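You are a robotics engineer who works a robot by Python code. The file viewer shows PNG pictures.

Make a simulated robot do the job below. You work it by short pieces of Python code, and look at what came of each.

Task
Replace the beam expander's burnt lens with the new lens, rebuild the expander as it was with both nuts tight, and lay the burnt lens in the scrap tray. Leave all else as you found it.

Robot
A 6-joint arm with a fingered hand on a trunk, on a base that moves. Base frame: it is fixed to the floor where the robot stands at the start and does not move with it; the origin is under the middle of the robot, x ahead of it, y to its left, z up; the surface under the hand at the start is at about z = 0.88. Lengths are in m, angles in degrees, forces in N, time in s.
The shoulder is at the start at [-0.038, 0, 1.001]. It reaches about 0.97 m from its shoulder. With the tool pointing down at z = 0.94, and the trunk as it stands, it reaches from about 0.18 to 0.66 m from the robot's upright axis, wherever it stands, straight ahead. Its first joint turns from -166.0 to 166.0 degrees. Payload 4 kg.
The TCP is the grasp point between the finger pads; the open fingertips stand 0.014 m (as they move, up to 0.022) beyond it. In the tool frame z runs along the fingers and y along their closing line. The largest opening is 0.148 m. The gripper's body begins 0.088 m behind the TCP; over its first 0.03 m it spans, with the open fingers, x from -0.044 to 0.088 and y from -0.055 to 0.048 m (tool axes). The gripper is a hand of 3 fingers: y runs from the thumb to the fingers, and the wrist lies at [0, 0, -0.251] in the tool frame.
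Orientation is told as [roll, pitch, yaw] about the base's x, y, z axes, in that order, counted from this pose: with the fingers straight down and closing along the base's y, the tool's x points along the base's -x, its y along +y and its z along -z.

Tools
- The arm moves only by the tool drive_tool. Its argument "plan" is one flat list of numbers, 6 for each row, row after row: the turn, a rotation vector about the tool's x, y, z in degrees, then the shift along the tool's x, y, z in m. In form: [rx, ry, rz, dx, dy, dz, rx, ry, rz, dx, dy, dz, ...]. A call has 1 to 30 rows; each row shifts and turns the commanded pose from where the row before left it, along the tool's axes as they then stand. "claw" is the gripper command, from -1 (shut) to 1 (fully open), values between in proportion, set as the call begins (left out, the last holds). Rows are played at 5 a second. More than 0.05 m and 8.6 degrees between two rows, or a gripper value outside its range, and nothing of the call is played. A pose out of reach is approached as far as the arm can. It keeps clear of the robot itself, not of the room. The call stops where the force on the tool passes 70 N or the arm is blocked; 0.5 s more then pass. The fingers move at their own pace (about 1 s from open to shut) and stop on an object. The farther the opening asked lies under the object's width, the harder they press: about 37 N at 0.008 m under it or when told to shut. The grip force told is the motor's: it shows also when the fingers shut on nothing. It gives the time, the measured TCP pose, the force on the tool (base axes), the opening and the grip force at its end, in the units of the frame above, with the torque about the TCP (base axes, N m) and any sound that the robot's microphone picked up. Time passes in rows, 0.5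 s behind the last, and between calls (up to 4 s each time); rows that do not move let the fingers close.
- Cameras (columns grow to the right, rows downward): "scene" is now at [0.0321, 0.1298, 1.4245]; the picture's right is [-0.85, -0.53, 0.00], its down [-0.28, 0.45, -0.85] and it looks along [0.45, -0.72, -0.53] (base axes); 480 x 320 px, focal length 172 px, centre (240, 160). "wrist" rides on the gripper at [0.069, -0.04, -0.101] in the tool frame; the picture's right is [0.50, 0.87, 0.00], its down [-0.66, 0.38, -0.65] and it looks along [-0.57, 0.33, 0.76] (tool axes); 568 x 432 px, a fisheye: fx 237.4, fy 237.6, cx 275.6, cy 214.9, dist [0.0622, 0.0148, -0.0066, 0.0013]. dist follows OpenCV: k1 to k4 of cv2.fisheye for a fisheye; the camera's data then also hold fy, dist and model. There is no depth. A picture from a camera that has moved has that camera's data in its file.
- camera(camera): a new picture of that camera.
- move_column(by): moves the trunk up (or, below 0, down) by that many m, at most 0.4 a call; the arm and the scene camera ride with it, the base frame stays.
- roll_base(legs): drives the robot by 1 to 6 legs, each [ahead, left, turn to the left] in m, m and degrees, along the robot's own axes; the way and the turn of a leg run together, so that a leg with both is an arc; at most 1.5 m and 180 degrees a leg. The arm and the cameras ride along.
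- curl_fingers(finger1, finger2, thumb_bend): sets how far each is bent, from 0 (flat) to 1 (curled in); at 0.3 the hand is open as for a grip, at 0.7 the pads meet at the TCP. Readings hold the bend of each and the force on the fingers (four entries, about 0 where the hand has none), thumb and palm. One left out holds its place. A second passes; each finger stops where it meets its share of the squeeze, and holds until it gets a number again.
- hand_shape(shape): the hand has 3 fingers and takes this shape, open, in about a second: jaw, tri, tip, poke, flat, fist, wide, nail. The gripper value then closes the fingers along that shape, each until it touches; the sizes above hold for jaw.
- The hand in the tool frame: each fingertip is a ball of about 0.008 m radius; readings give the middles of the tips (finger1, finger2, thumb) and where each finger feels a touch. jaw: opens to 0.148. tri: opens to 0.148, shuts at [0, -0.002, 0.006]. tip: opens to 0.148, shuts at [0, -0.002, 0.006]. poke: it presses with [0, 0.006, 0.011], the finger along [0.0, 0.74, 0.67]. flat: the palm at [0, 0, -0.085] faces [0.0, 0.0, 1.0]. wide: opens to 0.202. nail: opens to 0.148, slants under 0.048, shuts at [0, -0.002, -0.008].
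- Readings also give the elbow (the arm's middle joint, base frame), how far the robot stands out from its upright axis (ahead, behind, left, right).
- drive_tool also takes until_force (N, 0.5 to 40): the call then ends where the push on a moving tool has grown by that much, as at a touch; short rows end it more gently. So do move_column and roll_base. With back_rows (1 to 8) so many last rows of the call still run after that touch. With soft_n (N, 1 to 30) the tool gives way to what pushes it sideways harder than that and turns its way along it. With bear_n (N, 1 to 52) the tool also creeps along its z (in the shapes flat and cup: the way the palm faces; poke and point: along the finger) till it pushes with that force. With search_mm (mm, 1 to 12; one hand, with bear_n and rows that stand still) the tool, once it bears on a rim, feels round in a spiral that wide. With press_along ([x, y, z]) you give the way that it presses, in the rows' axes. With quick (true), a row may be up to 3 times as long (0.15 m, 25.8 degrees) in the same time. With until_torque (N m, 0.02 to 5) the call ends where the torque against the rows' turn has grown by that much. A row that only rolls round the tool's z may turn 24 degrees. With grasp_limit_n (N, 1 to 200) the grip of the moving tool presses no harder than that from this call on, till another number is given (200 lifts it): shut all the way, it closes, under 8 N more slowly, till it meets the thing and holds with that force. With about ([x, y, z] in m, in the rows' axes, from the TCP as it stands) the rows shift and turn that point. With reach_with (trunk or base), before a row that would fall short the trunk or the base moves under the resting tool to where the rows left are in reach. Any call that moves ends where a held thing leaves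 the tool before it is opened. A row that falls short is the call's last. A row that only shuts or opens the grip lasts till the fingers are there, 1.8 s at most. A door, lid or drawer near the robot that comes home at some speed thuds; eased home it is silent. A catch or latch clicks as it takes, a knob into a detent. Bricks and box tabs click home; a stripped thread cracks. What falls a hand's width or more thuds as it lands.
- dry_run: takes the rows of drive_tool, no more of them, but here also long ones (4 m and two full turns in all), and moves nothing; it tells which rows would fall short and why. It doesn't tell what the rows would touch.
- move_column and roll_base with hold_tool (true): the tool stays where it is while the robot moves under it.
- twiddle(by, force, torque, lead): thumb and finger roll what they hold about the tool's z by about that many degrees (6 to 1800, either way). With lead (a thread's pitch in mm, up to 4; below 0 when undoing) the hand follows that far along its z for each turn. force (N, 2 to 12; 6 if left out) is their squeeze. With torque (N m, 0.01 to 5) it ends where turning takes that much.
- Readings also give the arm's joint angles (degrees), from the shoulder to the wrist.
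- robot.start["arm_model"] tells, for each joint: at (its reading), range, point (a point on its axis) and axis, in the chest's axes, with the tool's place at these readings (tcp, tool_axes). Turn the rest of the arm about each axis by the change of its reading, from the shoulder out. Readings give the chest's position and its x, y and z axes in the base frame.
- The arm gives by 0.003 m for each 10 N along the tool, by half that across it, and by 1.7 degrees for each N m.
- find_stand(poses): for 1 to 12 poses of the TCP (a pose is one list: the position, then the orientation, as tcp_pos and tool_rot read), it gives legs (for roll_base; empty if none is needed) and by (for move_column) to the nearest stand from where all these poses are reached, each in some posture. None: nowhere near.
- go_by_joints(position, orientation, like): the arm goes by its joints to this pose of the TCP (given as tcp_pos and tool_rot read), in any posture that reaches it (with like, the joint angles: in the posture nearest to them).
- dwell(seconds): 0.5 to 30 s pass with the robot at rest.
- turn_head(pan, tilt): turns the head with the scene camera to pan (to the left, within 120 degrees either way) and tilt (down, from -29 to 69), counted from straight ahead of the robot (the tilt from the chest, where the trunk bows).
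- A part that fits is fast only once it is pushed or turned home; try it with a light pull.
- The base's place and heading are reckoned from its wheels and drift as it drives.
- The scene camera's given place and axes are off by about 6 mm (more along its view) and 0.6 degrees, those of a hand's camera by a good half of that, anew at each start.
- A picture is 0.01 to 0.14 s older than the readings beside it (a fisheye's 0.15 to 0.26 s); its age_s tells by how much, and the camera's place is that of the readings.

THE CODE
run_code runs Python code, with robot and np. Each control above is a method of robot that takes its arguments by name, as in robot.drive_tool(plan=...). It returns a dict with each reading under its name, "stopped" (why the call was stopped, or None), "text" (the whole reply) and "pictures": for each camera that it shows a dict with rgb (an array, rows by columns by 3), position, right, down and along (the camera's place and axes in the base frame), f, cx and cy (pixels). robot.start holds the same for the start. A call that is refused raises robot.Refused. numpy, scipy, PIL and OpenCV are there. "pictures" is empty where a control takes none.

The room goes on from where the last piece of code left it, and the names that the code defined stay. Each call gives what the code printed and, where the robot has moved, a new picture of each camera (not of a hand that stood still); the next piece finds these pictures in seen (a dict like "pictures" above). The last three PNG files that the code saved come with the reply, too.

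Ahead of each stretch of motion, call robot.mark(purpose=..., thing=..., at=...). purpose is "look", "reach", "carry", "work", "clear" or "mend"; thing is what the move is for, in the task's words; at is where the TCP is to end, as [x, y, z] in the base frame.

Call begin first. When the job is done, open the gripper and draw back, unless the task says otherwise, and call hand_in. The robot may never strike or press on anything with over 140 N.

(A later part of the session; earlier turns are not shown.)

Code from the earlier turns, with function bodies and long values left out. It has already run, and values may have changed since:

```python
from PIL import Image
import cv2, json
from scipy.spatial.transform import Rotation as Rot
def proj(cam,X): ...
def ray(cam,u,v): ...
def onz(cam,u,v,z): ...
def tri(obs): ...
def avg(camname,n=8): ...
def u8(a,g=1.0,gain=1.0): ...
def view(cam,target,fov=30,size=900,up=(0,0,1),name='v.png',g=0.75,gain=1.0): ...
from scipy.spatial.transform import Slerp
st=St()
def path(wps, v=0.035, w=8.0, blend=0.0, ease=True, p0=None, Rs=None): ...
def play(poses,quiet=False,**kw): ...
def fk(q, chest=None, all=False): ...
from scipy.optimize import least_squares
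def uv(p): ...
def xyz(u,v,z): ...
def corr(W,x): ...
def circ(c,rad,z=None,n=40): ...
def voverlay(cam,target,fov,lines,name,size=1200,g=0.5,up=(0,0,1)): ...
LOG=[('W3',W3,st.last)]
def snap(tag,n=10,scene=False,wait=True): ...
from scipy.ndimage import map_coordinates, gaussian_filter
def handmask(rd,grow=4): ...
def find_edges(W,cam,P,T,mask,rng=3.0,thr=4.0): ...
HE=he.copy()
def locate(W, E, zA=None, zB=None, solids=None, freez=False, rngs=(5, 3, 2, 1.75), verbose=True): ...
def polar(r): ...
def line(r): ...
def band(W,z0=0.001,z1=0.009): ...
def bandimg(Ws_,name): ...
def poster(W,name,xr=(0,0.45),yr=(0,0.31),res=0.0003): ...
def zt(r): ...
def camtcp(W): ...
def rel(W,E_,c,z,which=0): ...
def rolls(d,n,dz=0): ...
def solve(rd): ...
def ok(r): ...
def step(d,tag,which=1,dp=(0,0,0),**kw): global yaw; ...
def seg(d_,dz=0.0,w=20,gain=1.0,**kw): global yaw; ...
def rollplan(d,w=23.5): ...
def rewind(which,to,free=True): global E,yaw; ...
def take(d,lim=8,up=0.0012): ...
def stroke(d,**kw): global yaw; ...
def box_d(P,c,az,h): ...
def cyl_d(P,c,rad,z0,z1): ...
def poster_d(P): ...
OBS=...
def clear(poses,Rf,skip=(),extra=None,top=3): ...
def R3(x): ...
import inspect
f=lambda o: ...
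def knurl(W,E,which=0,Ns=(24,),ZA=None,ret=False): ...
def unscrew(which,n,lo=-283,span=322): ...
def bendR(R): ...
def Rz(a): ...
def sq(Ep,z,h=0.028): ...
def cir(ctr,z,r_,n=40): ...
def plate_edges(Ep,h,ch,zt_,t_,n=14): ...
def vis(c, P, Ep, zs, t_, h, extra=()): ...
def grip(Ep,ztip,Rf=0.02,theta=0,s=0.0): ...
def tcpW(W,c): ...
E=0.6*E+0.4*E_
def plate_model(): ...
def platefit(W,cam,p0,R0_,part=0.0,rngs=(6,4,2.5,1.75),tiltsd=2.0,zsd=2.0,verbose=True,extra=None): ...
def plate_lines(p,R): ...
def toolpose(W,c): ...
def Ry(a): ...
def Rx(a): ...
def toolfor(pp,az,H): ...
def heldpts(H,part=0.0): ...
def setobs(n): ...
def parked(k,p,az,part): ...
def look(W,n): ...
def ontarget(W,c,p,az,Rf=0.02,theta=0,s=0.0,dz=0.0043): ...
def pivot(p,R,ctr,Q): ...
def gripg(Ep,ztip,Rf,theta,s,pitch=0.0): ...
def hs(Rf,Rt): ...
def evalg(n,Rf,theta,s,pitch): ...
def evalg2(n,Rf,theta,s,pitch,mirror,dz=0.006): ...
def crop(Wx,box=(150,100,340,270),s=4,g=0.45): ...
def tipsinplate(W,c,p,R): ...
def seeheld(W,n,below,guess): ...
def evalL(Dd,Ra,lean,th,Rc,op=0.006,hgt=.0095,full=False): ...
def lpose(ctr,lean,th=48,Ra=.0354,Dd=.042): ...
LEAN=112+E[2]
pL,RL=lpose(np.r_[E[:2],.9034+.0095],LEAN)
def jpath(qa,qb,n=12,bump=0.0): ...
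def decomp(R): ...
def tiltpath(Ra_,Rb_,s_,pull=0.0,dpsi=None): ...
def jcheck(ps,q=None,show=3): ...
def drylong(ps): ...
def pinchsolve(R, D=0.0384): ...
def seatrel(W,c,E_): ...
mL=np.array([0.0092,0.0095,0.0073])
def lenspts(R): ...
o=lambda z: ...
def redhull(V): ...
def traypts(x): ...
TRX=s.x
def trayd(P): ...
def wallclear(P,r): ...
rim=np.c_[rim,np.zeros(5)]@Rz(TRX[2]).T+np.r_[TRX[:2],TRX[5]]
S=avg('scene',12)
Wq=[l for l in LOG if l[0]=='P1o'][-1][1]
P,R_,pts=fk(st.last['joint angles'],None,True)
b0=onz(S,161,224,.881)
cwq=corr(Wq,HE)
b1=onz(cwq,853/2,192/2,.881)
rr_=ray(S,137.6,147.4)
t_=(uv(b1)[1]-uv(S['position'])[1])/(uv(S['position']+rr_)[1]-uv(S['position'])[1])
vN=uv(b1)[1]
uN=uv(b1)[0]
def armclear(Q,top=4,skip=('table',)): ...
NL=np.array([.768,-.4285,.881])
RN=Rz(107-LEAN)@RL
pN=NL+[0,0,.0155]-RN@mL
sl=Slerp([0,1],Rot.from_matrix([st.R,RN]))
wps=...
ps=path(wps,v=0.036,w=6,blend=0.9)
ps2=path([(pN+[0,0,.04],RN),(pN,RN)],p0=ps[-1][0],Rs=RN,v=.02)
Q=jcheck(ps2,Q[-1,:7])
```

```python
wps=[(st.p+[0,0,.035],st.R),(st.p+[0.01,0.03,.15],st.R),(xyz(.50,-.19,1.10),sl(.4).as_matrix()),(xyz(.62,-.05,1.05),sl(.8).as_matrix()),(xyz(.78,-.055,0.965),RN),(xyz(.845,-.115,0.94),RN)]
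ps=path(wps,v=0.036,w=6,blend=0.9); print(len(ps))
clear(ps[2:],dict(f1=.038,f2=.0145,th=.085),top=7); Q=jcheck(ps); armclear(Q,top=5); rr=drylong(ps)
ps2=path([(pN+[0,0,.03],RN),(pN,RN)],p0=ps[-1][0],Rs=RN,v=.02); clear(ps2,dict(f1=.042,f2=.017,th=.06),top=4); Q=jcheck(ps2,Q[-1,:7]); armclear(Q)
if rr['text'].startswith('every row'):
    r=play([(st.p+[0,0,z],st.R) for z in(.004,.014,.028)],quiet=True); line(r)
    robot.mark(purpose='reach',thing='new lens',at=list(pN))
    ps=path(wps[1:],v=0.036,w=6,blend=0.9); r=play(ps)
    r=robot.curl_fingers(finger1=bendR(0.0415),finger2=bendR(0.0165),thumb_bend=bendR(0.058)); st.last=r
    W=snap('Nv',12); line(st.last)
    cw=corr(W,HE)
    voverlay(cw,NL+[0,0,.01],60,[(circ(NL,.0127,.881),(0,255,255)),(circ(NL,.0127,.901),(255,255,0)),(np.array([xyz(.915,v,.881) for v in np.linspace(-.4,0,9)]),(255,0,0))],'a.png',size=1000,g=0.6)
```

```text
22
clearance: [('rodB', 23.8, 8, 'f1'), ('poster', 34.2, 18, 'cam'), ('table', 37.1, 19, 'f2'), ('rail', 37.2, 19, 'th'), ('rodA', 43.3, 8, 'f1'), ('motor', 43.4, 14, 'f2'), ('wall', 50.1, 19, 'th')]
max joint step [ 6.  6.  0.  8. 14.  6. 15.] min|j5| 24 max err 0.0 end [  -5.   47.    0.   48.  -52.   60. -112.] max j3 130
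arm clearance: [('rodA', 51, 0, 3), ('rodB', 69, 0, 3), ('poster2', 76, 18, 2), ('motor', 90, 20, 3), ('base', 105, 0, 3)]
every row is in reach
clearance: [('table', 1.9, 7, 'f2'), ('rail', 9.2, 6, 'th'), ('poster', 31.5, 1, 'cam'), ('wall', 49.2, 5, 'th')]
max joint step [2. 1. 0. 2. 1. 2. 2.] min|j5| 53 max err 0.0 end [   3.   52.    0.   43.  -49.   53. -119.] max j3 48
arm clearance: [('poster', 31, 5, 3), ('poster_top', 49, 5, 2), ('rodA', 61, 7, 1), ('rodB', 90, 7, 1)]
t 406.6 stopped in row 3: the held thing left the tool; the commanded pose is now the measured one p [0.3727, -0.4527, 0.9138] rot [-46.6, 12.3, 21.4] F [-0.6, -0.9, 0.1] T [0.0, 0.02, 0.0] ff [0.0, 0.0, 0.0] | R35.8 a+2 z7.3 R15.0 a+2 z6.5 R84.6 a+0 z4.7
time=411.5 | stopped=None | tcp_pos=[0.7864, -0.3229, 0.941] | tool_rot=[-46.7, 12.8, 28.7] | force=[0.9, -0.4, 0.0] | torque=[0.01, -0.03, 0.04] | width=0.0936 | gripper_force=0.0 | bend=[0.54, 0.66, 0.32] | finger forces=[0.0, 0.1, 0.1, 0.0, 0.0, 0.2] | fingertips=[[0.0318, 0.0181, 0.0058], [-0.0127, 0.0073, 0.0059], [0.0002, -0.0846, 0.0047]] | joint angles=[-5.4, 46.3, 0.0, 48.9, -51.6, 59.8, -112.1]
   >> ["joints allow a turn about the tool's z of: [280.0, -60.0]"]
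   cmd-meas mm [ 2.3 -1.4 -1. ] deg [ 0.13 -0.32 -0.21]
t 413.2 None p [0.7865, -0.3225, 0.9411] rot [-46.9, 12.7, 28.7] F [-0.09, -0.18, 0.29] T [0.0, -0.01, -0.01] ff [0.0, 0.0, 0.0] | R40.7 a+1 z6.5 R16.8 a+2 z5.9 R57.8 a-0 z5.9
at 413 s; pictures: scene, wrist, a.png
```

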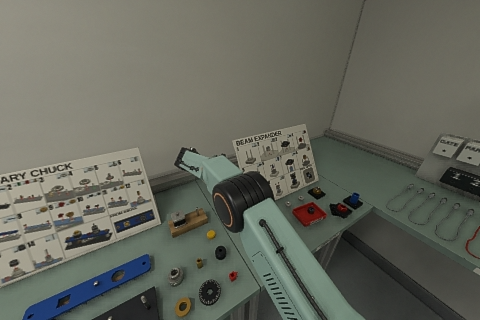

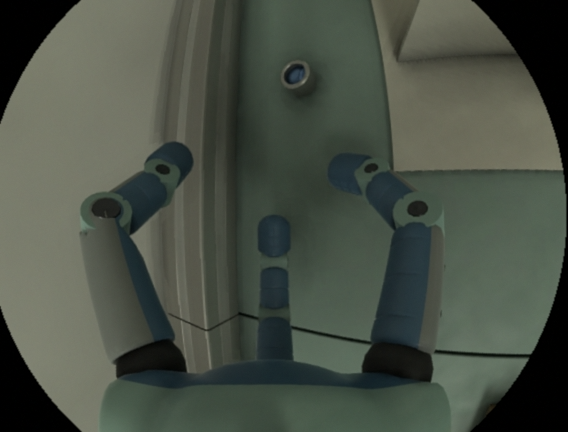

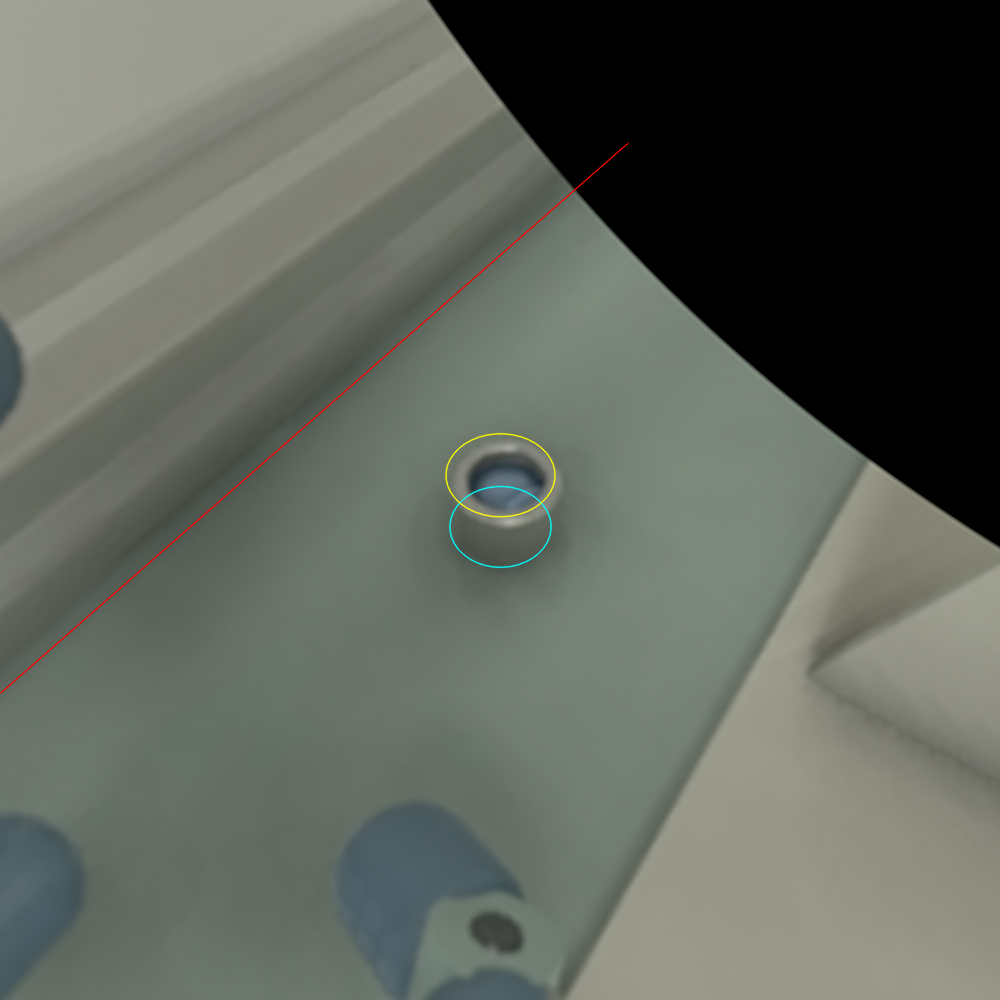

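```python
S=avg('scene',16); V=voverlay(S,np.r_[TRX[:2],.89],16,[rim],'s.png',size=600,g=0.7)
def ring(r_,z,n=36,a0=0,a1=360):
    t=np.radians(np.linspace(a0,a1,n,endpoint=False)); return np.c_[r_*np.cos(t),r_*np.sin(t),np.full(n,z)],np.c_[-np.sin(t),np.cos(t),np.zeros(n)]
LG=dict(ro=.0127,ri=.0090,h=.020)
def lensfit(W,cam,p0,R0_=np.eye(3),tiltsd=.2,zsd=.5,rngs=(5,3,2,1.75),bottom=True,free=False,verbose=True,vmask=None,thr=3):
    # p0: middle of the top face
    mk=handmask(W['rd'],grow=1); x=np.zeros(8); g=LG
    def geo(x):
        p=p0+x[:3]/1e3; R=Rot.from_rotvec(np.radians([x[3],x[4],0])).as_matrix()@R0_
        ro=g['ro']+x[5]/1e3; ri=g['ri']+x[6]/1e3; h=g['h']+x[7]/1e3
        parts=[ring(ro-.0003,-.0003),ring(ri,0),ring(ro,-h+.0003)]
        return p,R,np.concatenate([a for a,b in parts]),np.concatenate([b for a,b in parts])
    for rng in rngs:
        p,R,P,T=geo(x); cl=R.T@(cam['position']-p); cd=cl[:2]/np.linalg.norm(cl[:2]); cs=(P[:,:2]@cd)/np.hypot(*P[:,:2].T); idx=np.arange(len(P))//36
        v=((idx==0)&(cs<0.15))|(idx==1)|((idx==2)&(cs>0.2)&bottom)
        if vmask is not None: v&=vmask(P@R.T+p)
        q,n=find_edges(W,cam,P@R.T+p,T@R.T,mk,min(rng,3) if False else rng,thr=thr); k=v&~np.isnan(q[:,0])
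        def res(x):
            p,R,P,T=geo(x); e=((proj(cam,P[k]@R.T+p)-q[k])*n[k]).sum(1)
            return np.r_[np.sign(e)*np.sqrt(np.log1p((e/.4)**2))*.5,x[:2]/10,x[2]/zsd,x[3:5]/tiltsd,x[5:]/(3 if free else .02)]
        x=least_squares(res,x).x
    p,R,P,T=geo(x); e=((proj(cam,P[k]@R.T+p)-q[k])*n[k]).sum(1)
    if verbose: print('lens top',np.round(p,4),'tilt',np.round(Rot.from_matrix(R).as_rotvec(degrees=True)[:2],1),'n',[int(k[idx==i].sum()) for i in range(3)],'med',round(np.median(np.abs(e)),2),'x',np.round(x,1))
    return p,R
def lens_lines(p,R): return [circ([0,0],LG['ro'],0)@R.T+p,(circ([0,0],LG['ri'],0)@R.T+p,(255,0,0)),(circ([0,0],LG['ro'],-LG['h'])@R.T+p,(0,255,255))]
ims=[]
for tag in('Lg','Lg2'):
    Wq=[l for l in LOG if l[0]==tag][-1][1]; Eq,_,_,cq=look(Wq,0)
    pq,Rq=lensfit(Wq,cq,np.r_[Eq[:2],.920],zsd=3,bottom=False,free=True,rngs=(3,2,1.75))
voverlay(cq,pq,22,lens_lines(pq,Rq),'b.png',size=600,g=0.5,up=(1,0,0))
pn,Rn=lensfit(W,cw,NL+[-.002,0,.020],rngs=(3,2,1.75),free=True)
voverlay(cw,pn,14,lens_lines(pn,Rn),'a.png',size=600,g=0.6)
```

```text
E [ 0.4422 -0.2591 -7.7726] dz,tilt [ 0.63 -0.   -0.01] zA,zB None None n 66
lens top [ 0.4413 -0.2588  0.92  ] tilt [0. 0.] n [18, 34, 0] med 0.19 x [-0.9  0.3 -0.   0.   0.   0.   0.4  0. ]
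E [ 0.4422 -0.2605 -8.0841] dz,tilt [ 0.28  0.   -0.02] zA,zB None None n 59
lens top [ 0.4411 -0.2603  0.92  ] tilt [0. 0.] n [16, 32, 0] med 0.16 x [-1.1  0.1 -0.   0.   0.   0.1  0.3  0. ]
lens top [ 0.7658 -0.4269  0.901 ] tilt [-0.  0.] n [12, 36, 13] med 0.16 x [-0.2  1.6 -0.  -0.   0.  -0.   0.2 -0.5]
at 413 s; pictures: s.png, b.png, a.png
```

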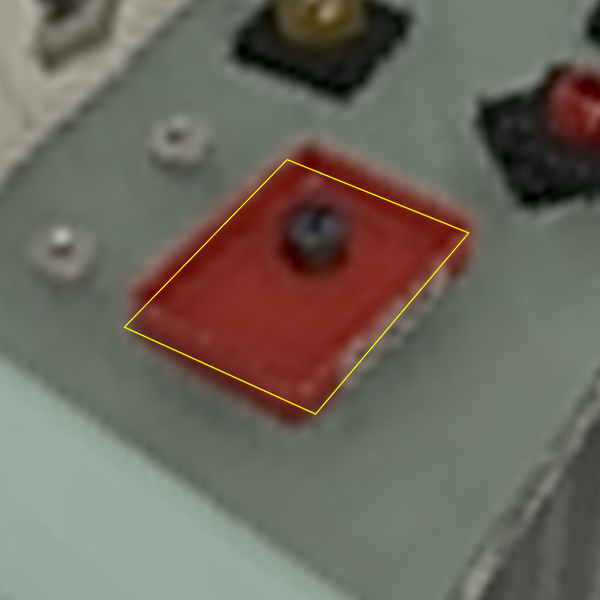

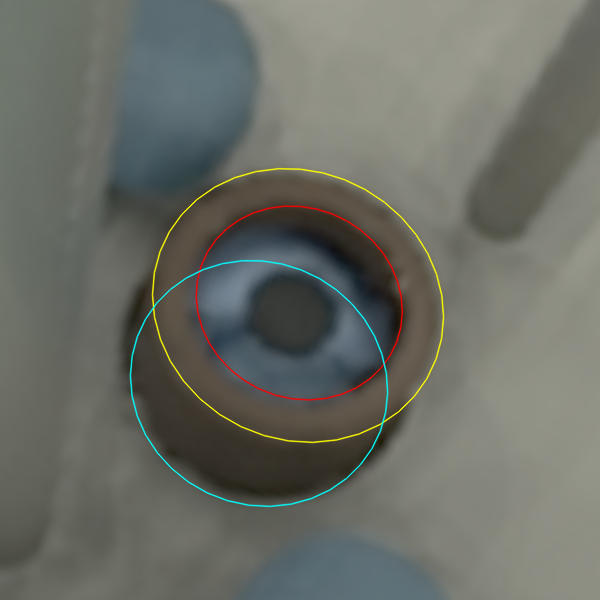

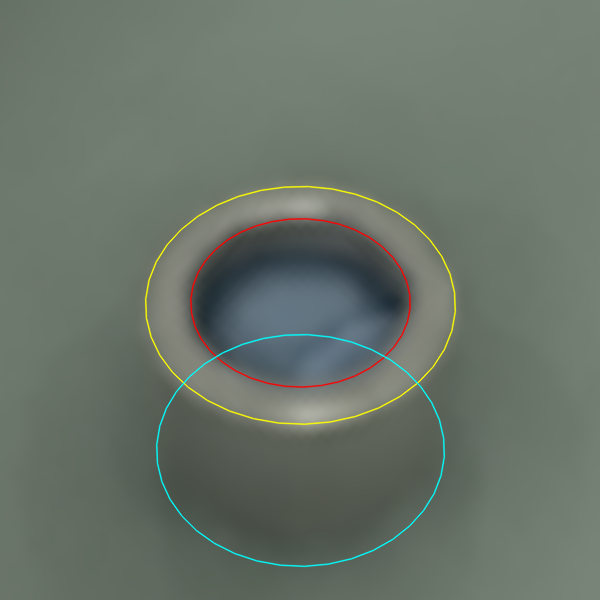

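```python
LG['ri']=.0093
lv=np.array([np.cos(np.radians(LEAN)),np.sin(np.radians(LEAN)),0])
ims=[]
for tag in('Lc','Ll','Lt'):
    Wq=[l for l in LOG if l[0]==tag][-1][1]; cq=corr(Wq,HE); a_,b_=toolpose(Wq,cq)
    h=-b_[:,2].copy(); h[2]=0; h/=np.linalg.norm(h); axv=np.cross([0,0,1.],-h)
    R0_=Rot.from_rotvec(axv*np.radians(8)).as_matrix()
    pq,Rq=lensfit(Wq,cq,a_+b_@mL+[0,0,.004]-h*.001,R0_,zsd=1.5,tiltsd=6,rngs=(3,2,1.75),thr=2)
    print('   in tool',np.round(b_.T@(pq-a_),4),'axis: away',round(np.degrees(Rq[:,2]@-h),1),'side',round(np.degrees(Rq[:,2]@axv),1))
    ims.append(voverlay(cq,pq,24,lens_lines(pq,Rq),'b.png',size=500,g=0.45,up=(1,0,0)) and np.array(Image.open('b.png')))
Image.fromarray(np.hstack(ims)).save('b.png')
for th in(42,44):
    R_=lpose([0,0,0],107,th)[1]; p_=np.r_[pn[:2],.8968]-R_@np.array([0.0094,0.0106,0.006])
    ps2=path([(p_+[0,0,.03],R_),(p_,R_)],v=.02); clear(ps2,dict(f1=.042,f2=.017,th=.058),top=4); Q=jcheck(ps2); armclear(Q)
```

```text
lens top [ 0.4415 -0.2617  0.9224] tilt [12.   0.6] n [14, 26, 10] med 0.17 x [-0.7 -0.2  2.2  4.2 -1.3  0.  -0.   0. ]
   in tool [0.0114 0.0046 0.004 ] axis: away 11.7 side -2.3
lens top [ 0.4429 -0.2629  0.9456] tilt [ 7.  -1.3] n [12, 26, 8] med 0.16 x [ 0.1 -0.4 -0.4 -0.8 -3.3  0.  -0.  -0. ]
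   in tool [0.0103 0.006  0.006 ] axis: away 6.4 side -2.9
lens top [ 0.3647 -0.4576  0.9281] tilt [ 6.7 -4.3] n [11, 26, 9] med 0.2 x [ 0.4 -0.8 -1.  -1.1 -5.7 -0.  -0.  -0. ]
   in tool [0.01   0.0061 0.0066] axis: away 5.9 side -5.4
clearance: [('table', 2.5, 7, 'f2'), ('rail', 9.2, 6, 'th'), ('poster', 26.1, 5, 'wrist'), ('poster_top', 43.9, 5, 'wrist')]
max joint step [2. 2. 0. 5. 3. 2. 4.] min|j5| 58 max err 0.0 end [   5.   55.    0.   34.  -38.   58. -129.] max j3 47
arm clearance: [('poster', 17, 5, 3), ('poster_top', 29, 5, 2), ('rodA', 45, 7, 1), ('rodB', 77, 7, 1)]
clearance: [('table', 2.3, 7, 'f2'), ('rail', 10.0, 6, 'th'), ('poster', 30.4, 5, 'wrist'), ('poster_top', 49.8, 5, 'wrist')]
max joint step [2. 2. 0. 3. 2. 2. 3.] min|j5| 56 max err 0.0 end [   4.   54.    0.   38.  -42.   56. -125.] max j3 47
arm clearance: [('poster', 22, 5, 3), ('poster_top', 35, 5, 2), ('rodA', 52, 7, 1), ('rodB', 83, 7, 1)]
at 413 s; pictures: b.png
```

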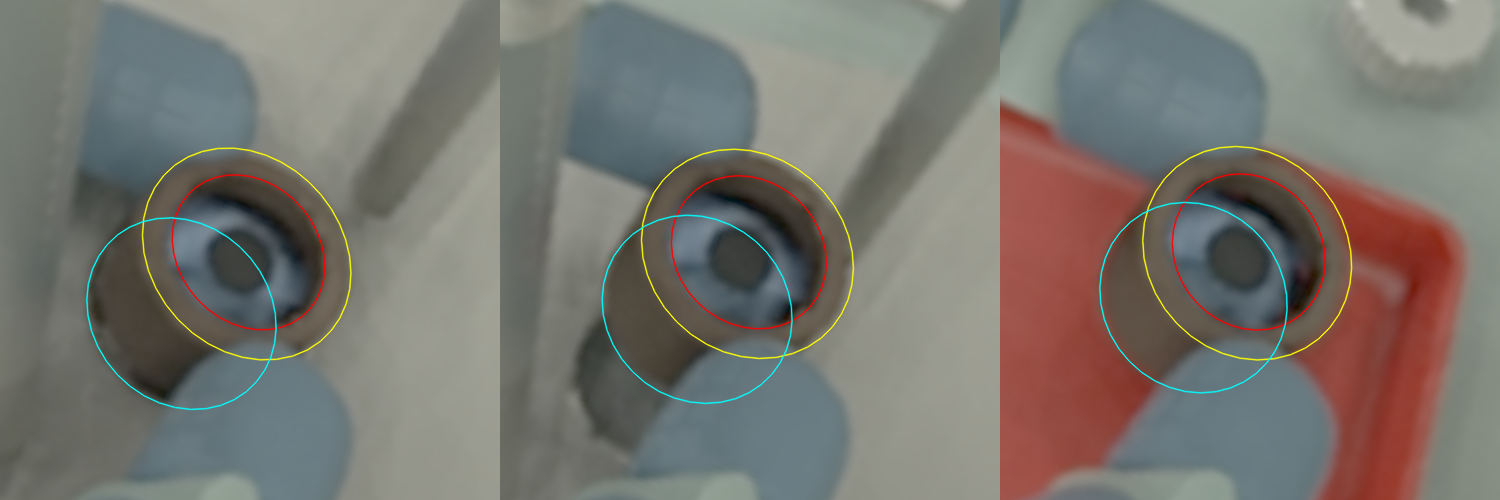

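```python
RN=lpose([0,0,0],105,44)[1]; x_,mN=pinchsolve(RN); print(x_,mN)
a_,b_=toolpose(W,cw); off=st.p-a_; print(off)
pN=np.r_[pn[:2],.8968]-RN@mN
ps=path([(pN+off*.5+[0.004,0.03,.032],RN),(pN+off*.5+[0,0,.020],RN)],v=.02,blend=.7); clear(ps,dict(f1=.042,f2=.017,th=.058),top=4); Q=jcheck(ps); armclear(Q)
OBS['newlens']=lambda P: cyl_d(P,pn,.0127,.88,.901); clear(ps,dict(f1=.042,f2=.017,th=.058),top=2)
r=play(ps)
W=snap('Nh',12); line(st.last); cw=corr(W,HE); a_,b_=toolpose(W,cw)
pn,Rn=lensfit(W,cw,pn,rngs=(4,3,2,1.75),zsd=1)
voverlay(cw,pn,30,lens_lines(pn,Rn),'a.png',size=700,g=0.5,up=(1,0,0))
d=np.r_[pn[:2],pn[2]-.0042]-(a_+b_@pinchsolve(b_)[1]); print(np.round(d*1e3,1))
```

```text
[0.03236571 0.01006415] [0.00965686 0.01060747 0.006     ]
[ 0.0009776  -0.00186241 -0.00081255]
clearance: [('rail', 10.6, 6, 'th'), ('table', 21.9, 6, 'f2'), ('poster', 32.2, 1, 'cam'), ('wall', 49.9, 6, 'th')]
max joint step [2. 2. 0. 4. 2. 1. 3.] min|j5| 60 max err 0.0 end [   4.   56.    0.   31.  -40.   61. -127.] max j3 47
arm clearance: [('poster', 28, 6, 2), ('poster_top', 40, 6, 2), ('rodA', 45, 6, 1), ('rodB', 80, 6, 1)]
clearance: [('newlens', 8.6, 6, 'f2'), ('rail', 10.6, 6, 'th')]
time=414.9 | stopped=None | tcp_pos=[0.7765, -0.4249, 0.9252] | tool_rot=[-42.8, 11.6, 27.3] | force=[-0.1, -0.3, 0.7] | torque=[0.01, -0.02, -0.04] | width=0.0717 | gripper_force=0.1 | bend=[0.52, 0.65, 0.44] | finger forces=[0.0, 0.0, 0.0, 0.0, 0.0, 0.1] | fingertips=[[0.0351, 0.0207, 0.0065], [-0.0148, 0.008, 0.0059], [-0.0005, -0.0578, 0.0059]] | joint angles=[4.0, 54.8, 0.0, 32.1, -40.5, 61.0, -126.8]
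   >> ["joints allow a turn about the tool's z of: [300.0, -40.0]"]
   cmd-meas mm [ 2.  -0.8  0.6] deg [0.03 0.06 0.  ]
t 415.4 None p [0.7766, -0.4245, 0.9253] rot [-42.7, 11.7, 27.1] F [0.56, 0.03, -0.16] T [0.01, 0.0, -0.01] ff [0.0, 0.0, 0.0] | R40.7 a+1 z6.5 R16.8 a+2 z5.9 R57.8 a-0 z5.9
lens top [ 0.7634 -0.4279  0.9009] tilt [-0. -0.] n [14, 19, 8] med 0.39 x [-2.4 -1.  -0.1 -0.  -0.  -0.   0.  -0. ]
[ -2.8  -0.8 -19.1]
at 415 s; pictures: scene, wrist, a.png
```

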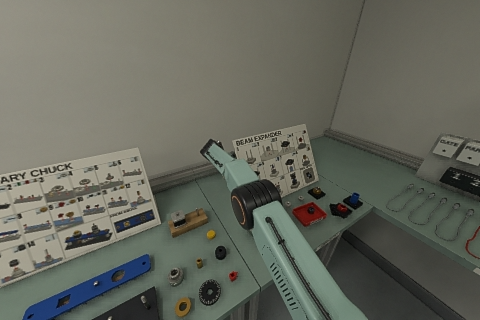

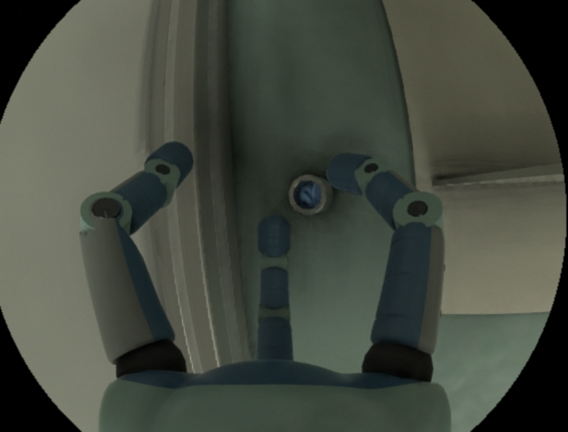

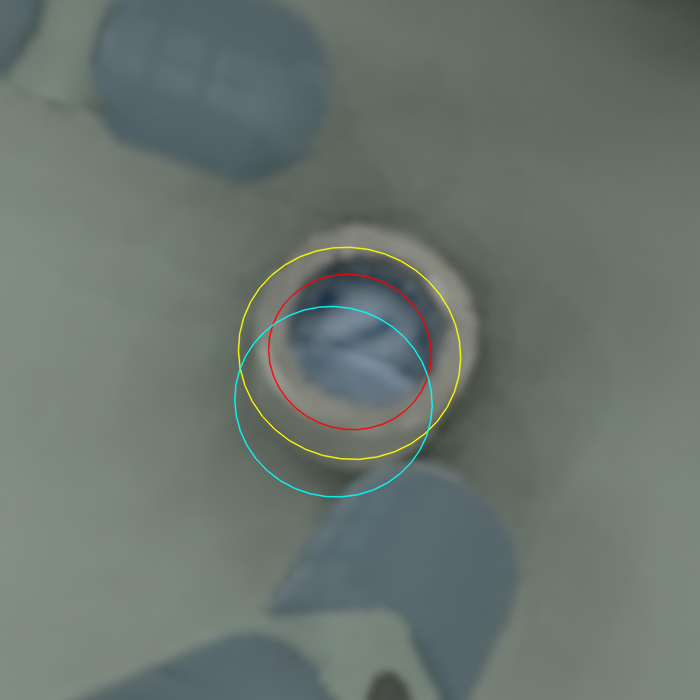

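```python
def lenscoarse(W,cam,p0,R=np.eye(3),span=.006):
    im=gaussian_filter(W['rgb'][...,0].astype(float),.6); mk=handmask(W['rd'],grow=0); best=(-1e9,None)
    mid_=ring(.011,0,48)[0]@R.T; inn=ring(.0080,0,48)[0]@R.T; out_=ring(.0140,0,48)[0]@R.T
    def sm(P):
        q=proj(cam,P); v=map_coordinates(im,[q[:,1],q[:,0]],order=1); k=~mk[np.clip(q[:,1].round().astype(int),0,431),np.clip(q[:,0].round().astype(int),0,567)]; return v[k].mean()
    for dx in np.arange(-span,span+1e-6,.0005):
        for dy in np.arange(-span,span+1e-6,.0005):
            p=p0+[dx,dy,0]; s=sm(mid_+p)-.5*sm(inn+p)-.5*sm(out_+p)
            if s>best[0]: best=(s,p)
    return best[1]
pn=lenscoarse(W,cw,np.r_[pn[:2],.901]); print(pn)
pn,Rn=lensfit(W,cw,pn,rngs=(2,1.75),zsd=1)
voverlay(cw,pn,30,lens_lines(pn,Rn),'a.png',size=600,g=0.5,up=(1,0,0))
d=np.r_[pn[:2],pn[2]-.0042]-(a_+b_@pinchsolve(b_)[1]); print(np.round(d*1e3,1))
```

```text
[ 0.76592239 -0.42990339  0.901     ]
lens top [ 0.7662 -0.4301  0.9009] tilt [-0. -0.] n [19, 36, 8] med 0.22 x [ 0.3 -0.2 -0.1 -0.  -0.   0.  -0.  -0. ]
[ -0.   -3.  -19.2]
at 415 s; pictures: a.png
```

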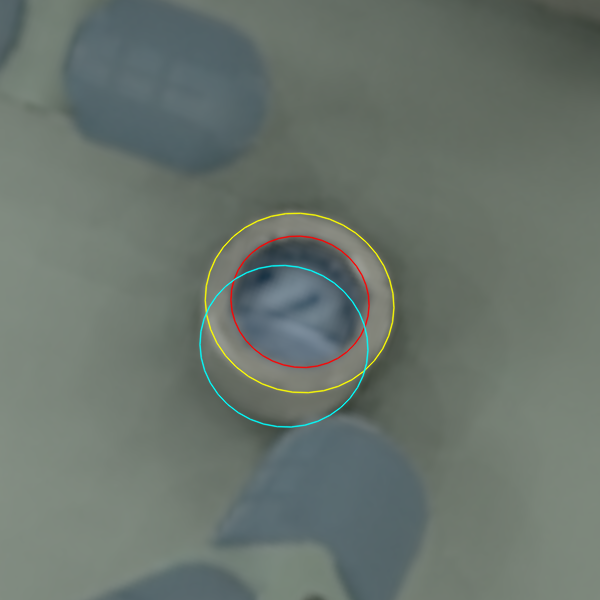

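```python
d=d+[0,0,-0.0008]
r=play([(st.p+d*[a,a,b],st.R) for a,b in((.6,.2),(1,.5),(1,.8),(1,1))],quiet=True,until_force=3); line(r)
W=snap('Ng',12); line(st.last); cw=corr(W,HE); a_,b_=toolpose(W,cw)
pn=lenscoarse(W,cw,np.r_[pn[:2],.901]); pn,Rn=lensfit(W,cw,pn,rngs=(2,1.75),zsd=1)
voverlay(cw,pn,30,lens_lines(pn,Rn),'a.png',size=600,g=0.5,up=(1,0,0))
x_,mN=pinchsolve(b_); d=np.r_[pn[:2],pn[2]-.0042]-(a_+b_@mN); print(x_,np.round(d*1e3,1))
```

```text
t 416.6 None p [0.7777, -0.4258, 0.9072] rot [-42.8, 11.7, 27.3] F [-0.6, -1.1, 0.5] T [-0.03, 0.01, 0.01] ff [0.0, 0.0, 0.1] | R40.7 a+1 z6.5 R16.8 a+2 z5.9 R57.8 a-0 z5.9
t 417.1 None p [0.7776, -0.4257, 0.9075] rot [-42.7, 11.8, 27.2] F [-0.01, 0.35, -0.25] T [-0.01, -0.01, -0.02] ff [0.0, 0.0, 0.0] | R40.7 a+1 z6.5 R16.8 a+2 z5.9 R57.8 a-0 z5.9
lens top [ 0.7656 -0.4284  0.9009] tilt [-0. -0.] n [16, 36, 7] med 0.19 x [ 0.4 -0.4 -0.1 -0.  -0.   0.  -0.  -0. ]
[0.03232704 0.01011921] [-0. -1. -0.]
at 417 s; pictures: scene, wrist, a.png
```

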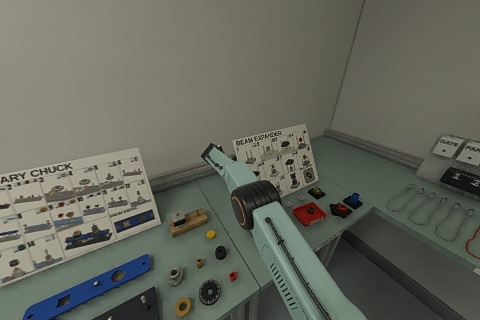

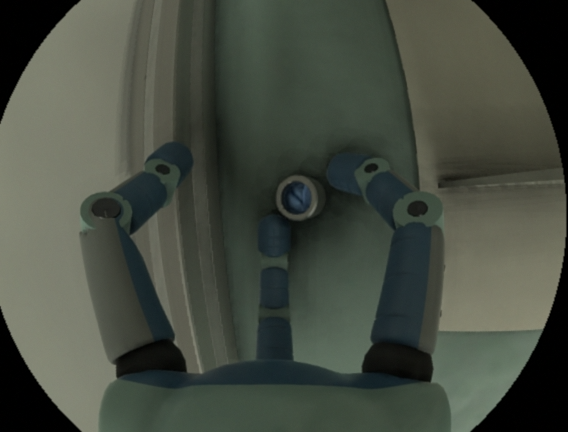

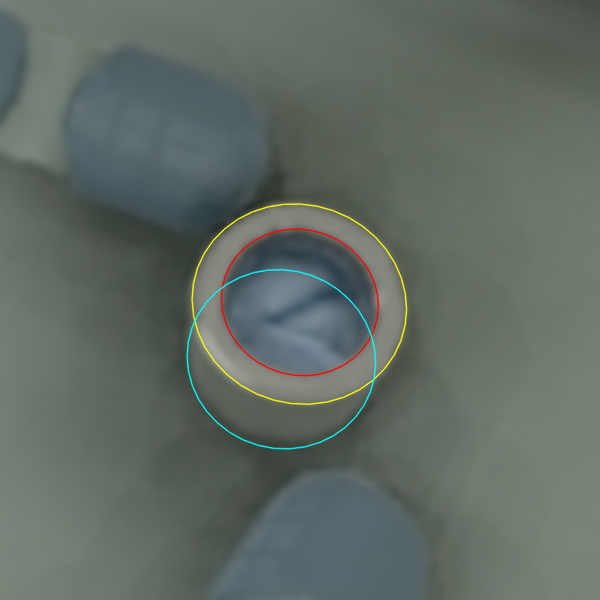

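```python
r=robot.curl_fingers(finger1=bendR(0.027),finger2=bendR(0.008)); st.last=r; line(r); print(r['bend'],r.get('touch'))
W=snap('Nc',10); line(st.last); print(st.last['touch'],st.last['finger forces'])
def heldlens(W,cam,guess=None,show='a.png'):
    a_,b_=toolpose(W,cam); h=-b_[:,2].copy(); h[2]=0; h/=np.linalg.norm(h); axv=np.cross([0,0,1.],-h)
    if guess is None: p0=a_+b_@mL+[0,0,.004]-h*.001; R0_=Rot.from_rotvec(axv*np.radians(5)).as_matrix()
    else: p0=a_+b_@guess[0]; R0_=b_@guess[1]
    p0=lenscoarse(W,cam,p0,R0_,span=.004)
    pq,Rq=lensfit(W,cam,p0,R0_,zsd=1.0,tiltsd=6,rngs=(2,2,1.75),thr=2)
    print('   in tool',np.round(b_.T@(pq-a_),4),'axis: away',round(np.degrees(Rq[:,2]@-h),1),'side',round(np.degrees(Rq[:,2]@axv),1),'bottom',np.round(pq-Rq[:,2]*LG['h'],4))
    if show: voverlay(cam,pq,26,lens_lines(pq,Rq),show,size=600,g=0.45,up=(1,0,0))
    return pq,Rq,(b_.T@(pq-a_),b_.T@Rq)
pq,Rq,HL=heldlens(W,corr(W,HE))
```

```text
t 418.4 None p [0.7777, -0.4257, 0.9075] rot [-42.7, 11.8, 27.2] F [0.11, -0.37, 0.2] T [-0.03, -0.02, 0.0] ff [5.8, 5.8, 0.1] | R29.1 a-4 z7.5 R9.8 a+12 z6.5 R57.8 a-0 z5.9
[0.58, 0.68, 0.44] [[0.0217, 0.0117, 0.008], [-0.0042, 0.0046, 0.0078], None]
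t 418.9 None p [0.7777, -0.4257, 0.9075] rot [-42.7, 11.8, 27.2] F [0.25, 0.08, 0.3] T [0.03, -0.01, 0.0] ff [5.9, 6.0, 0.0] | R30.9 a-0 z7.2 R9.1 a+6 z6.5 R57.8 a-0 z5.9
[[0.0223, 0.0114, 0.0085], [-0.0031, 0.0047, 0.0079], None] [5.9, 6.0, 0.0, 0.0, 0.0, 0.0]
lens top [ 0.7669 -0.4317  0.9001] tilt [ 0.1 -1. ] n [12, 28, 6] med 0.3 x [ 0.3  0.  -0.2 -4.7 -2.3 -0.  -0.  -0. ]
   in tool [0.0112 0.0052 0.0066] axis: away -0.2 side -1.0 bottom [ 0.7672 -0.4316  0.8801]
at 419 s; pictures: scene, wrist, a.png
```

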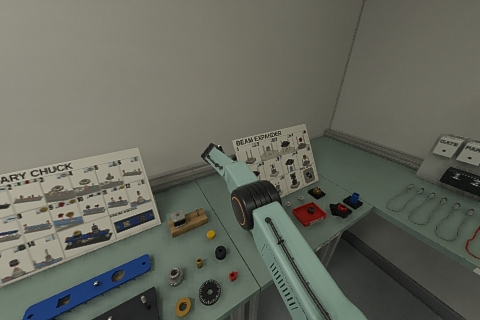

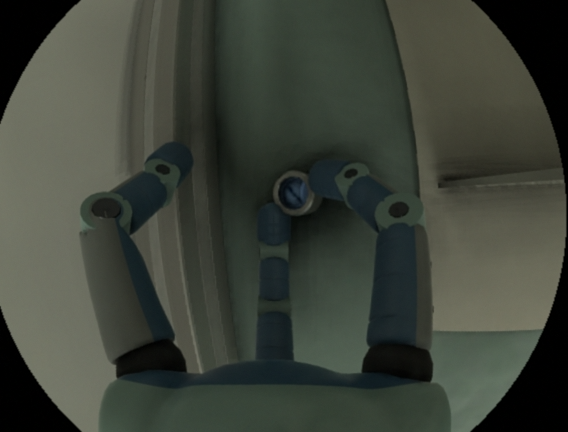

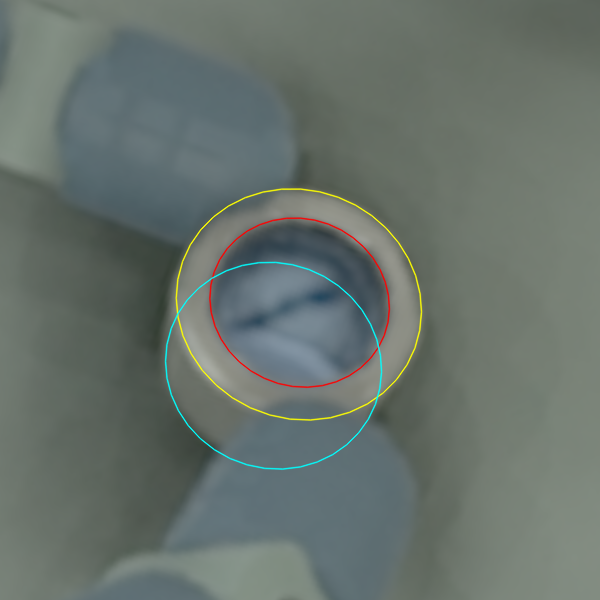

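```python
OBS.pop('newlens',None)
RS=lpose([0,0,0],LEAN,47.5)[1]
pS=np.r_[E[:2],.9034+.0166]-RS@HL[0]; print(pS)
hov=pS+[0,0,.150]
sl=Slerp([0,1],Rot.from_matrix([st.R,RS]))
wps=[(st.p+[0,0,.028],st.R),(xyz(.845,-.115,0.945),st.R),(xyz(.77,-.055,0.975),sl(.3).as_matrix()),(xyz(.60,-.06,1.065),sl(.8).as_matrix()),(hov+[0.015,0.04,0.004],RS),(hov,RS)]
ps=path(wps,v=0.028,w=6,blend=0.8); print(len(ps))
lp=(np.array([HL[0]+HL[1]@[0,0,-.01]]),np.array([.016]))
clear(ps[1:],dict(f1=.031,f2=.0095,th=.058),extra=lp,top=7); Q=jcheck(ps); armclear(Q,top=5); rr=drylong(ps)
if rr['text'].startswith('every row'):
    robot.mark(purpose='carry',thing='new lens',at=list(pS))
    r=play(ps)
    W=snap('Sh',12); line(st.last)
    E_,a,b,c=look(W,0); pq,Rq,HL=heldlens(W,c,HL)
    print('lens bottom - seat',np.round((pq-Rq[:,2]*.02-np.r_[E_[:2],.9034])*1e3,1))
```

```text
[ 0.45304575 -0.25338091  0.92569957]
22
clearance: [('rail', 15.4, 0, 'th'), ('rodA', 15.8, 19, 'held'), ('rodB', 17.2, 20, 'held'), ('table', 18.9, 0, 'held'), ('poster', 28.5, 4, 'cam'), ('motor', 50.1, 9, 'f2'), ('wall', 51.4, 0, 'th')]
max joint step [4. 5. 0. 8. 2. 3. 4.] min|j5| 58 max err 0.0 end [ -9. -13.   0. 121. -58.  58. -96.] max j3 121
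arm clearance: [('poster', 25, 0, 2), ('poster_top', 41, 0, 2), ('rodA', 42, 0, 1), ('rodB', 76, 0, 1), ('poster2', 78, 8, 2)]
every row is in reach
time=423.7 | stopped=None | tcp_pos=[0.4525, -0.2513, 1.0754] | tool_rot=[-46.0, 12.5, 25.9] | force=[-0.3, 0.1, 0.1] | torque=[-0.01, -0.02, -0.01] | width=0.0625 | gripper_force=5.5 | bend=[0.58, 0.69, 0.44] | finger forces=[5.7, 5.9, 0.0, 0.0, 0.0, 0.1] | fingertips=[[0.0269, 0.0153, 0.0072], [-0.0083, 0.0037, 0.0065], [-0.0005, -0.0578, 0.0059]] | joint angles=[-9.5, -13.4, 0.0, 120.7, -57.3, 57.9, -96.3]
   >> ['touch: [[0.0224, 0.0123, 0.0082], [-0.0019, 0.0042, 0.0078], -]', "joints allow a turn about the tool's z of: [260.0, -70.0]"]
   cmd-meas mm [ 0.5 -2.1  0.3] deg [-0.15 -0.23  0.15]
t 424.2 None p [0.4525, -0.2515, 1.0753] rot [-46.1, 12.5, 26.1] F [0.21, 0.15, -0.17] T [0.02, -0.03, -0.01] ff [5.7, 5.8, 0.1] | R30.9 a-0 z7.2 R9.1 a+6 z6.5 R57.8 a-0 z5.9
E [ 0.4403 -0.2606 -7.8529] dz,tilt [-0.08  0.01  0.  ] zA,zB None None n 80
lens top [ 0.4416 -0.2569  1.0691] tilt [-3.3 -1.4] n [10, 29, 5] med 0.27 x [-0.8  0.1 -0.1 -0.2  0.3  0.  -0.  -0. ]
   in tool [0.0112 0.005  0.007 ] axis: away -3.5 side -0.6 bottom [ 0.4421 -0.2581  1.0492]
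lens bottom - seat [  1.7   2.5 145.8]
at 424 s; pictures: scene, wrist, a.png
```

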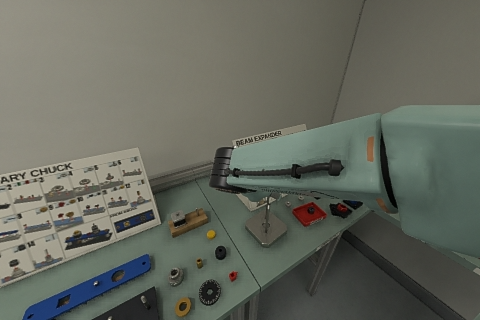

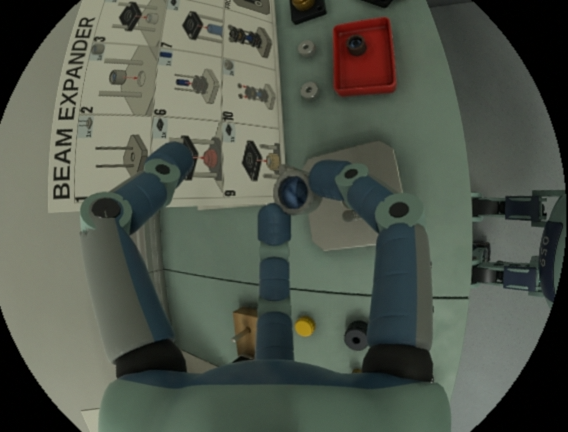

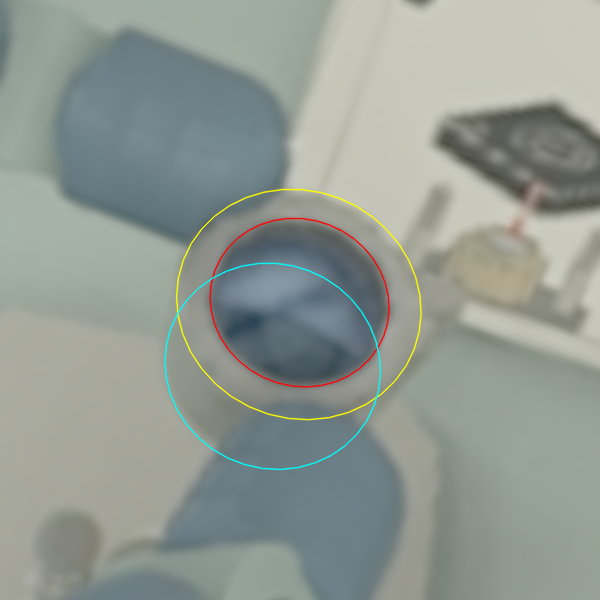

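```python
def seaterr(pq,Rq,E_): return np.r_[E_[:2]+[-.0005,0],.9034]-(pq-Rq[:,2]*.02)
d=seaterr(pq,Rq,E_); a_,b_=toolpose(W,c)
Es=E.copy(); E=E_.copy(); setobs(0); E=0.7*Es+0.3*E_
for f1,f2 in((.031,.0095),(.038,.0145)): clear([(a_+d+[0,0,z],b_) for z in(-.0035,.02,.05,.1)],dict(f1=f1,f2=f2,th=.058),top=5)
d1=d+[0,0,0.030]
r=play([(st.p+d1*[a,a,b],st.R) for a,b in((.6,.03),(.9,.12),(.9,.27),(.9,.44),(.9,.61),(.9,.78),(.9,.92),(.9,1))],quiet=True); line(r)
W=snap('Sh2',12); line(st.last)
E_,a,b,c=look(W,0); pq,Rq,HL=heldlens(W,c,HL,show=None); d=seaterr(pq,Rq,E_); print(np.round(d*1e3,1))
voverlay(c,np.r_[E_[:2],.92],36,lens_lines(pq,Rq)+[(circ(E_,.0137,.9034),(0,255,0))],'a.png',size=900,g=0.5,up=(1,0,0))
```

```text
clearance: [('rodA', 3.7, 0, 'f1'), ('rodB', 4.6, 0, 'th'), ('base', 5.0, 0, 'f1'), ('table', 25.5, 0, 'f1'), ('poster', 80.7, 0, 'th')]
clearance: [('base', 2.3, 0, 'f2'), ('rodB', 4.6, 0, 'th'), ('rodA', 9.2, 0, 'f1'), ('table', 22.8, 0, 'f2'), ('poster', 80.7, 0, 'th')]
t 426.1 None p [0.4505, -0.2525, 0.9589] rot [-46.1, 12.4, 25.9] F [-0.3, 0.5, 0.4] T [-0.01, -0.03, 0.01] ff [5.7, 5.8, 0.0] | R30.9 a-0 z7.2 R9.1 a+6 z6.5 R57.8 a-0 z5.9
t 426.6 None p [0.4504, -0.2525, 0.959] rot [-46.1, 12.4, 25.9] F [0.15, -0.1, -0.44] T [0.04, -0.02, -0.01] ff [5.6, 5.9, 0.0] | R30.9 a-0 z7.2 R9.1 a+6 z6.5 R57.8 a-0 z5.9
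E [ 0.4412 -0.2605 -7.984 ] dz,tilt [-1.29  0.03  0.04] zA,zB None None n 67
lens top [ 0.4394 -0.2595  0.9533] tilt [-2.7 -1.7] n [13, 29, 5] med 0.27 x [ 0.   0.   0.1  0.6 -0.3  0.  -0.  -0. ]
   in tool [0.0112 0.0049 0.0068] axis: away -3.0 side -0.9 bottom [ 0.44   -0.2605  0.9333]
[  0.8  -0.  -29.9]
at 427 s; pictures: scene, wrist, a.png
```

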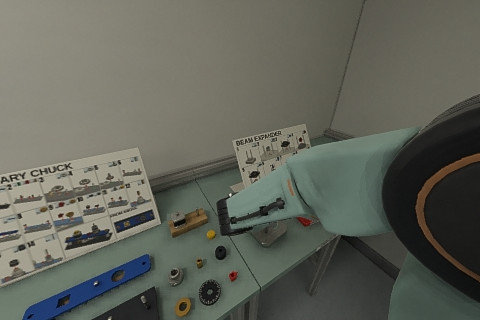

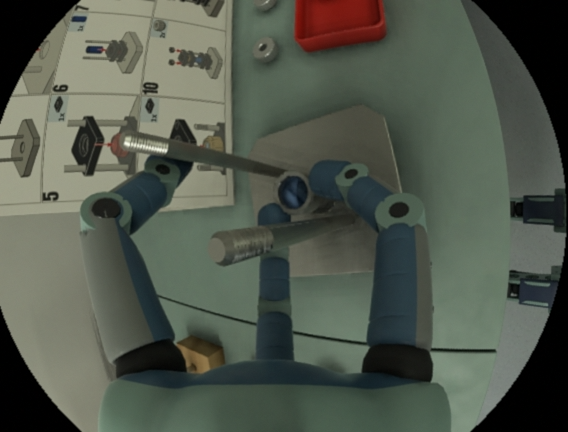

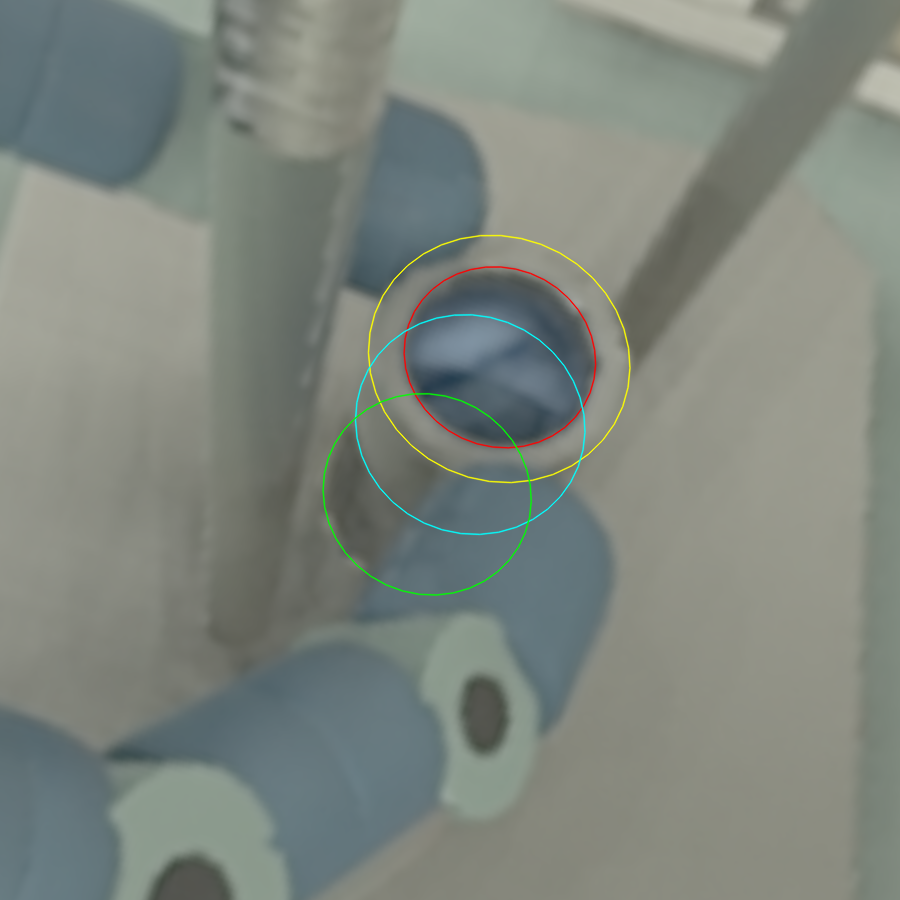

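```python
r=play([(st.p+[d[0],d[1],z],st.R) for z in(-.008,-.018,-.025,-.028,-.030,-.032,-.0335,-.035,-.0365)],quiet=True,until_force=2.8); line(r)
W=snap('Si',12); line(st.last); print(st.last['touch'])
E_,a,b,c=look(W,0); pq,Rq,HL2=heldlens(W,c,HL,show=None); d=seaterr(pq,Rq,E_); print(np.round(d*1e3,1))
voverlay(c,np.r_[E_[:2],.91],30,lens_lines(pq,Rq)+[(circ(E_,.0137,.9034),(0,255,0))],'a.png',size=900,g=0.5,up=(1,0,0))
```

```text
t 429.4 stopped in row 9: the force on the tool changed by as much as was asked; the commanded pose now lies on the row's line, as far along as the tool got p [0.4517, -0.2537, 0.927] rot [-46.1, 12.4, 26.0] F [1.3, 1.2, 1.0] T [0.0, -0.01, 0.0] ff [3.8, 5.1, 0.0] | R31.4 a-2 z6.1 R8.1 a+0 z6.1 R57.8 a-0 z5.9
t 429.9 None p [0.4503, -0.2537, 0.9279] rot [-46.2, 12.5, 25.9] F [0.12, 0.06, 0.33] T [0.0, 0.0, 0.01] ff [5.1, 5.0, 0.0] | R30.2 a+3 z6.6 R9.3 a+11 z7.0 R57.8 a-0 z5.9
[[0.0201, 0.0127, 0.0069], [-0.0033, 0.0035, 0.007], None]
E [ 0.4436 -0.2612 -7.992 ] dz,tilt [ 0.33 -0.    0.01] zA,zB None None n 70
lens top [ 0.4427 -0.2606  0.9218] tilt [-6.5 -2.7] n [13, 28, 6] med 0.24 x [-0.4 -0.   0.2 -3.8 -0.9 -0.   0.  -0. ]
   in tool [0.0105 0.0048 0.0065] axis: away -6.9 side -1.0 bottom [ 0.4436 -0.2628  0.9019]
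[-0.5  1.7  1.5]
at 430 s; pictures: scene, wrist, a.png
```

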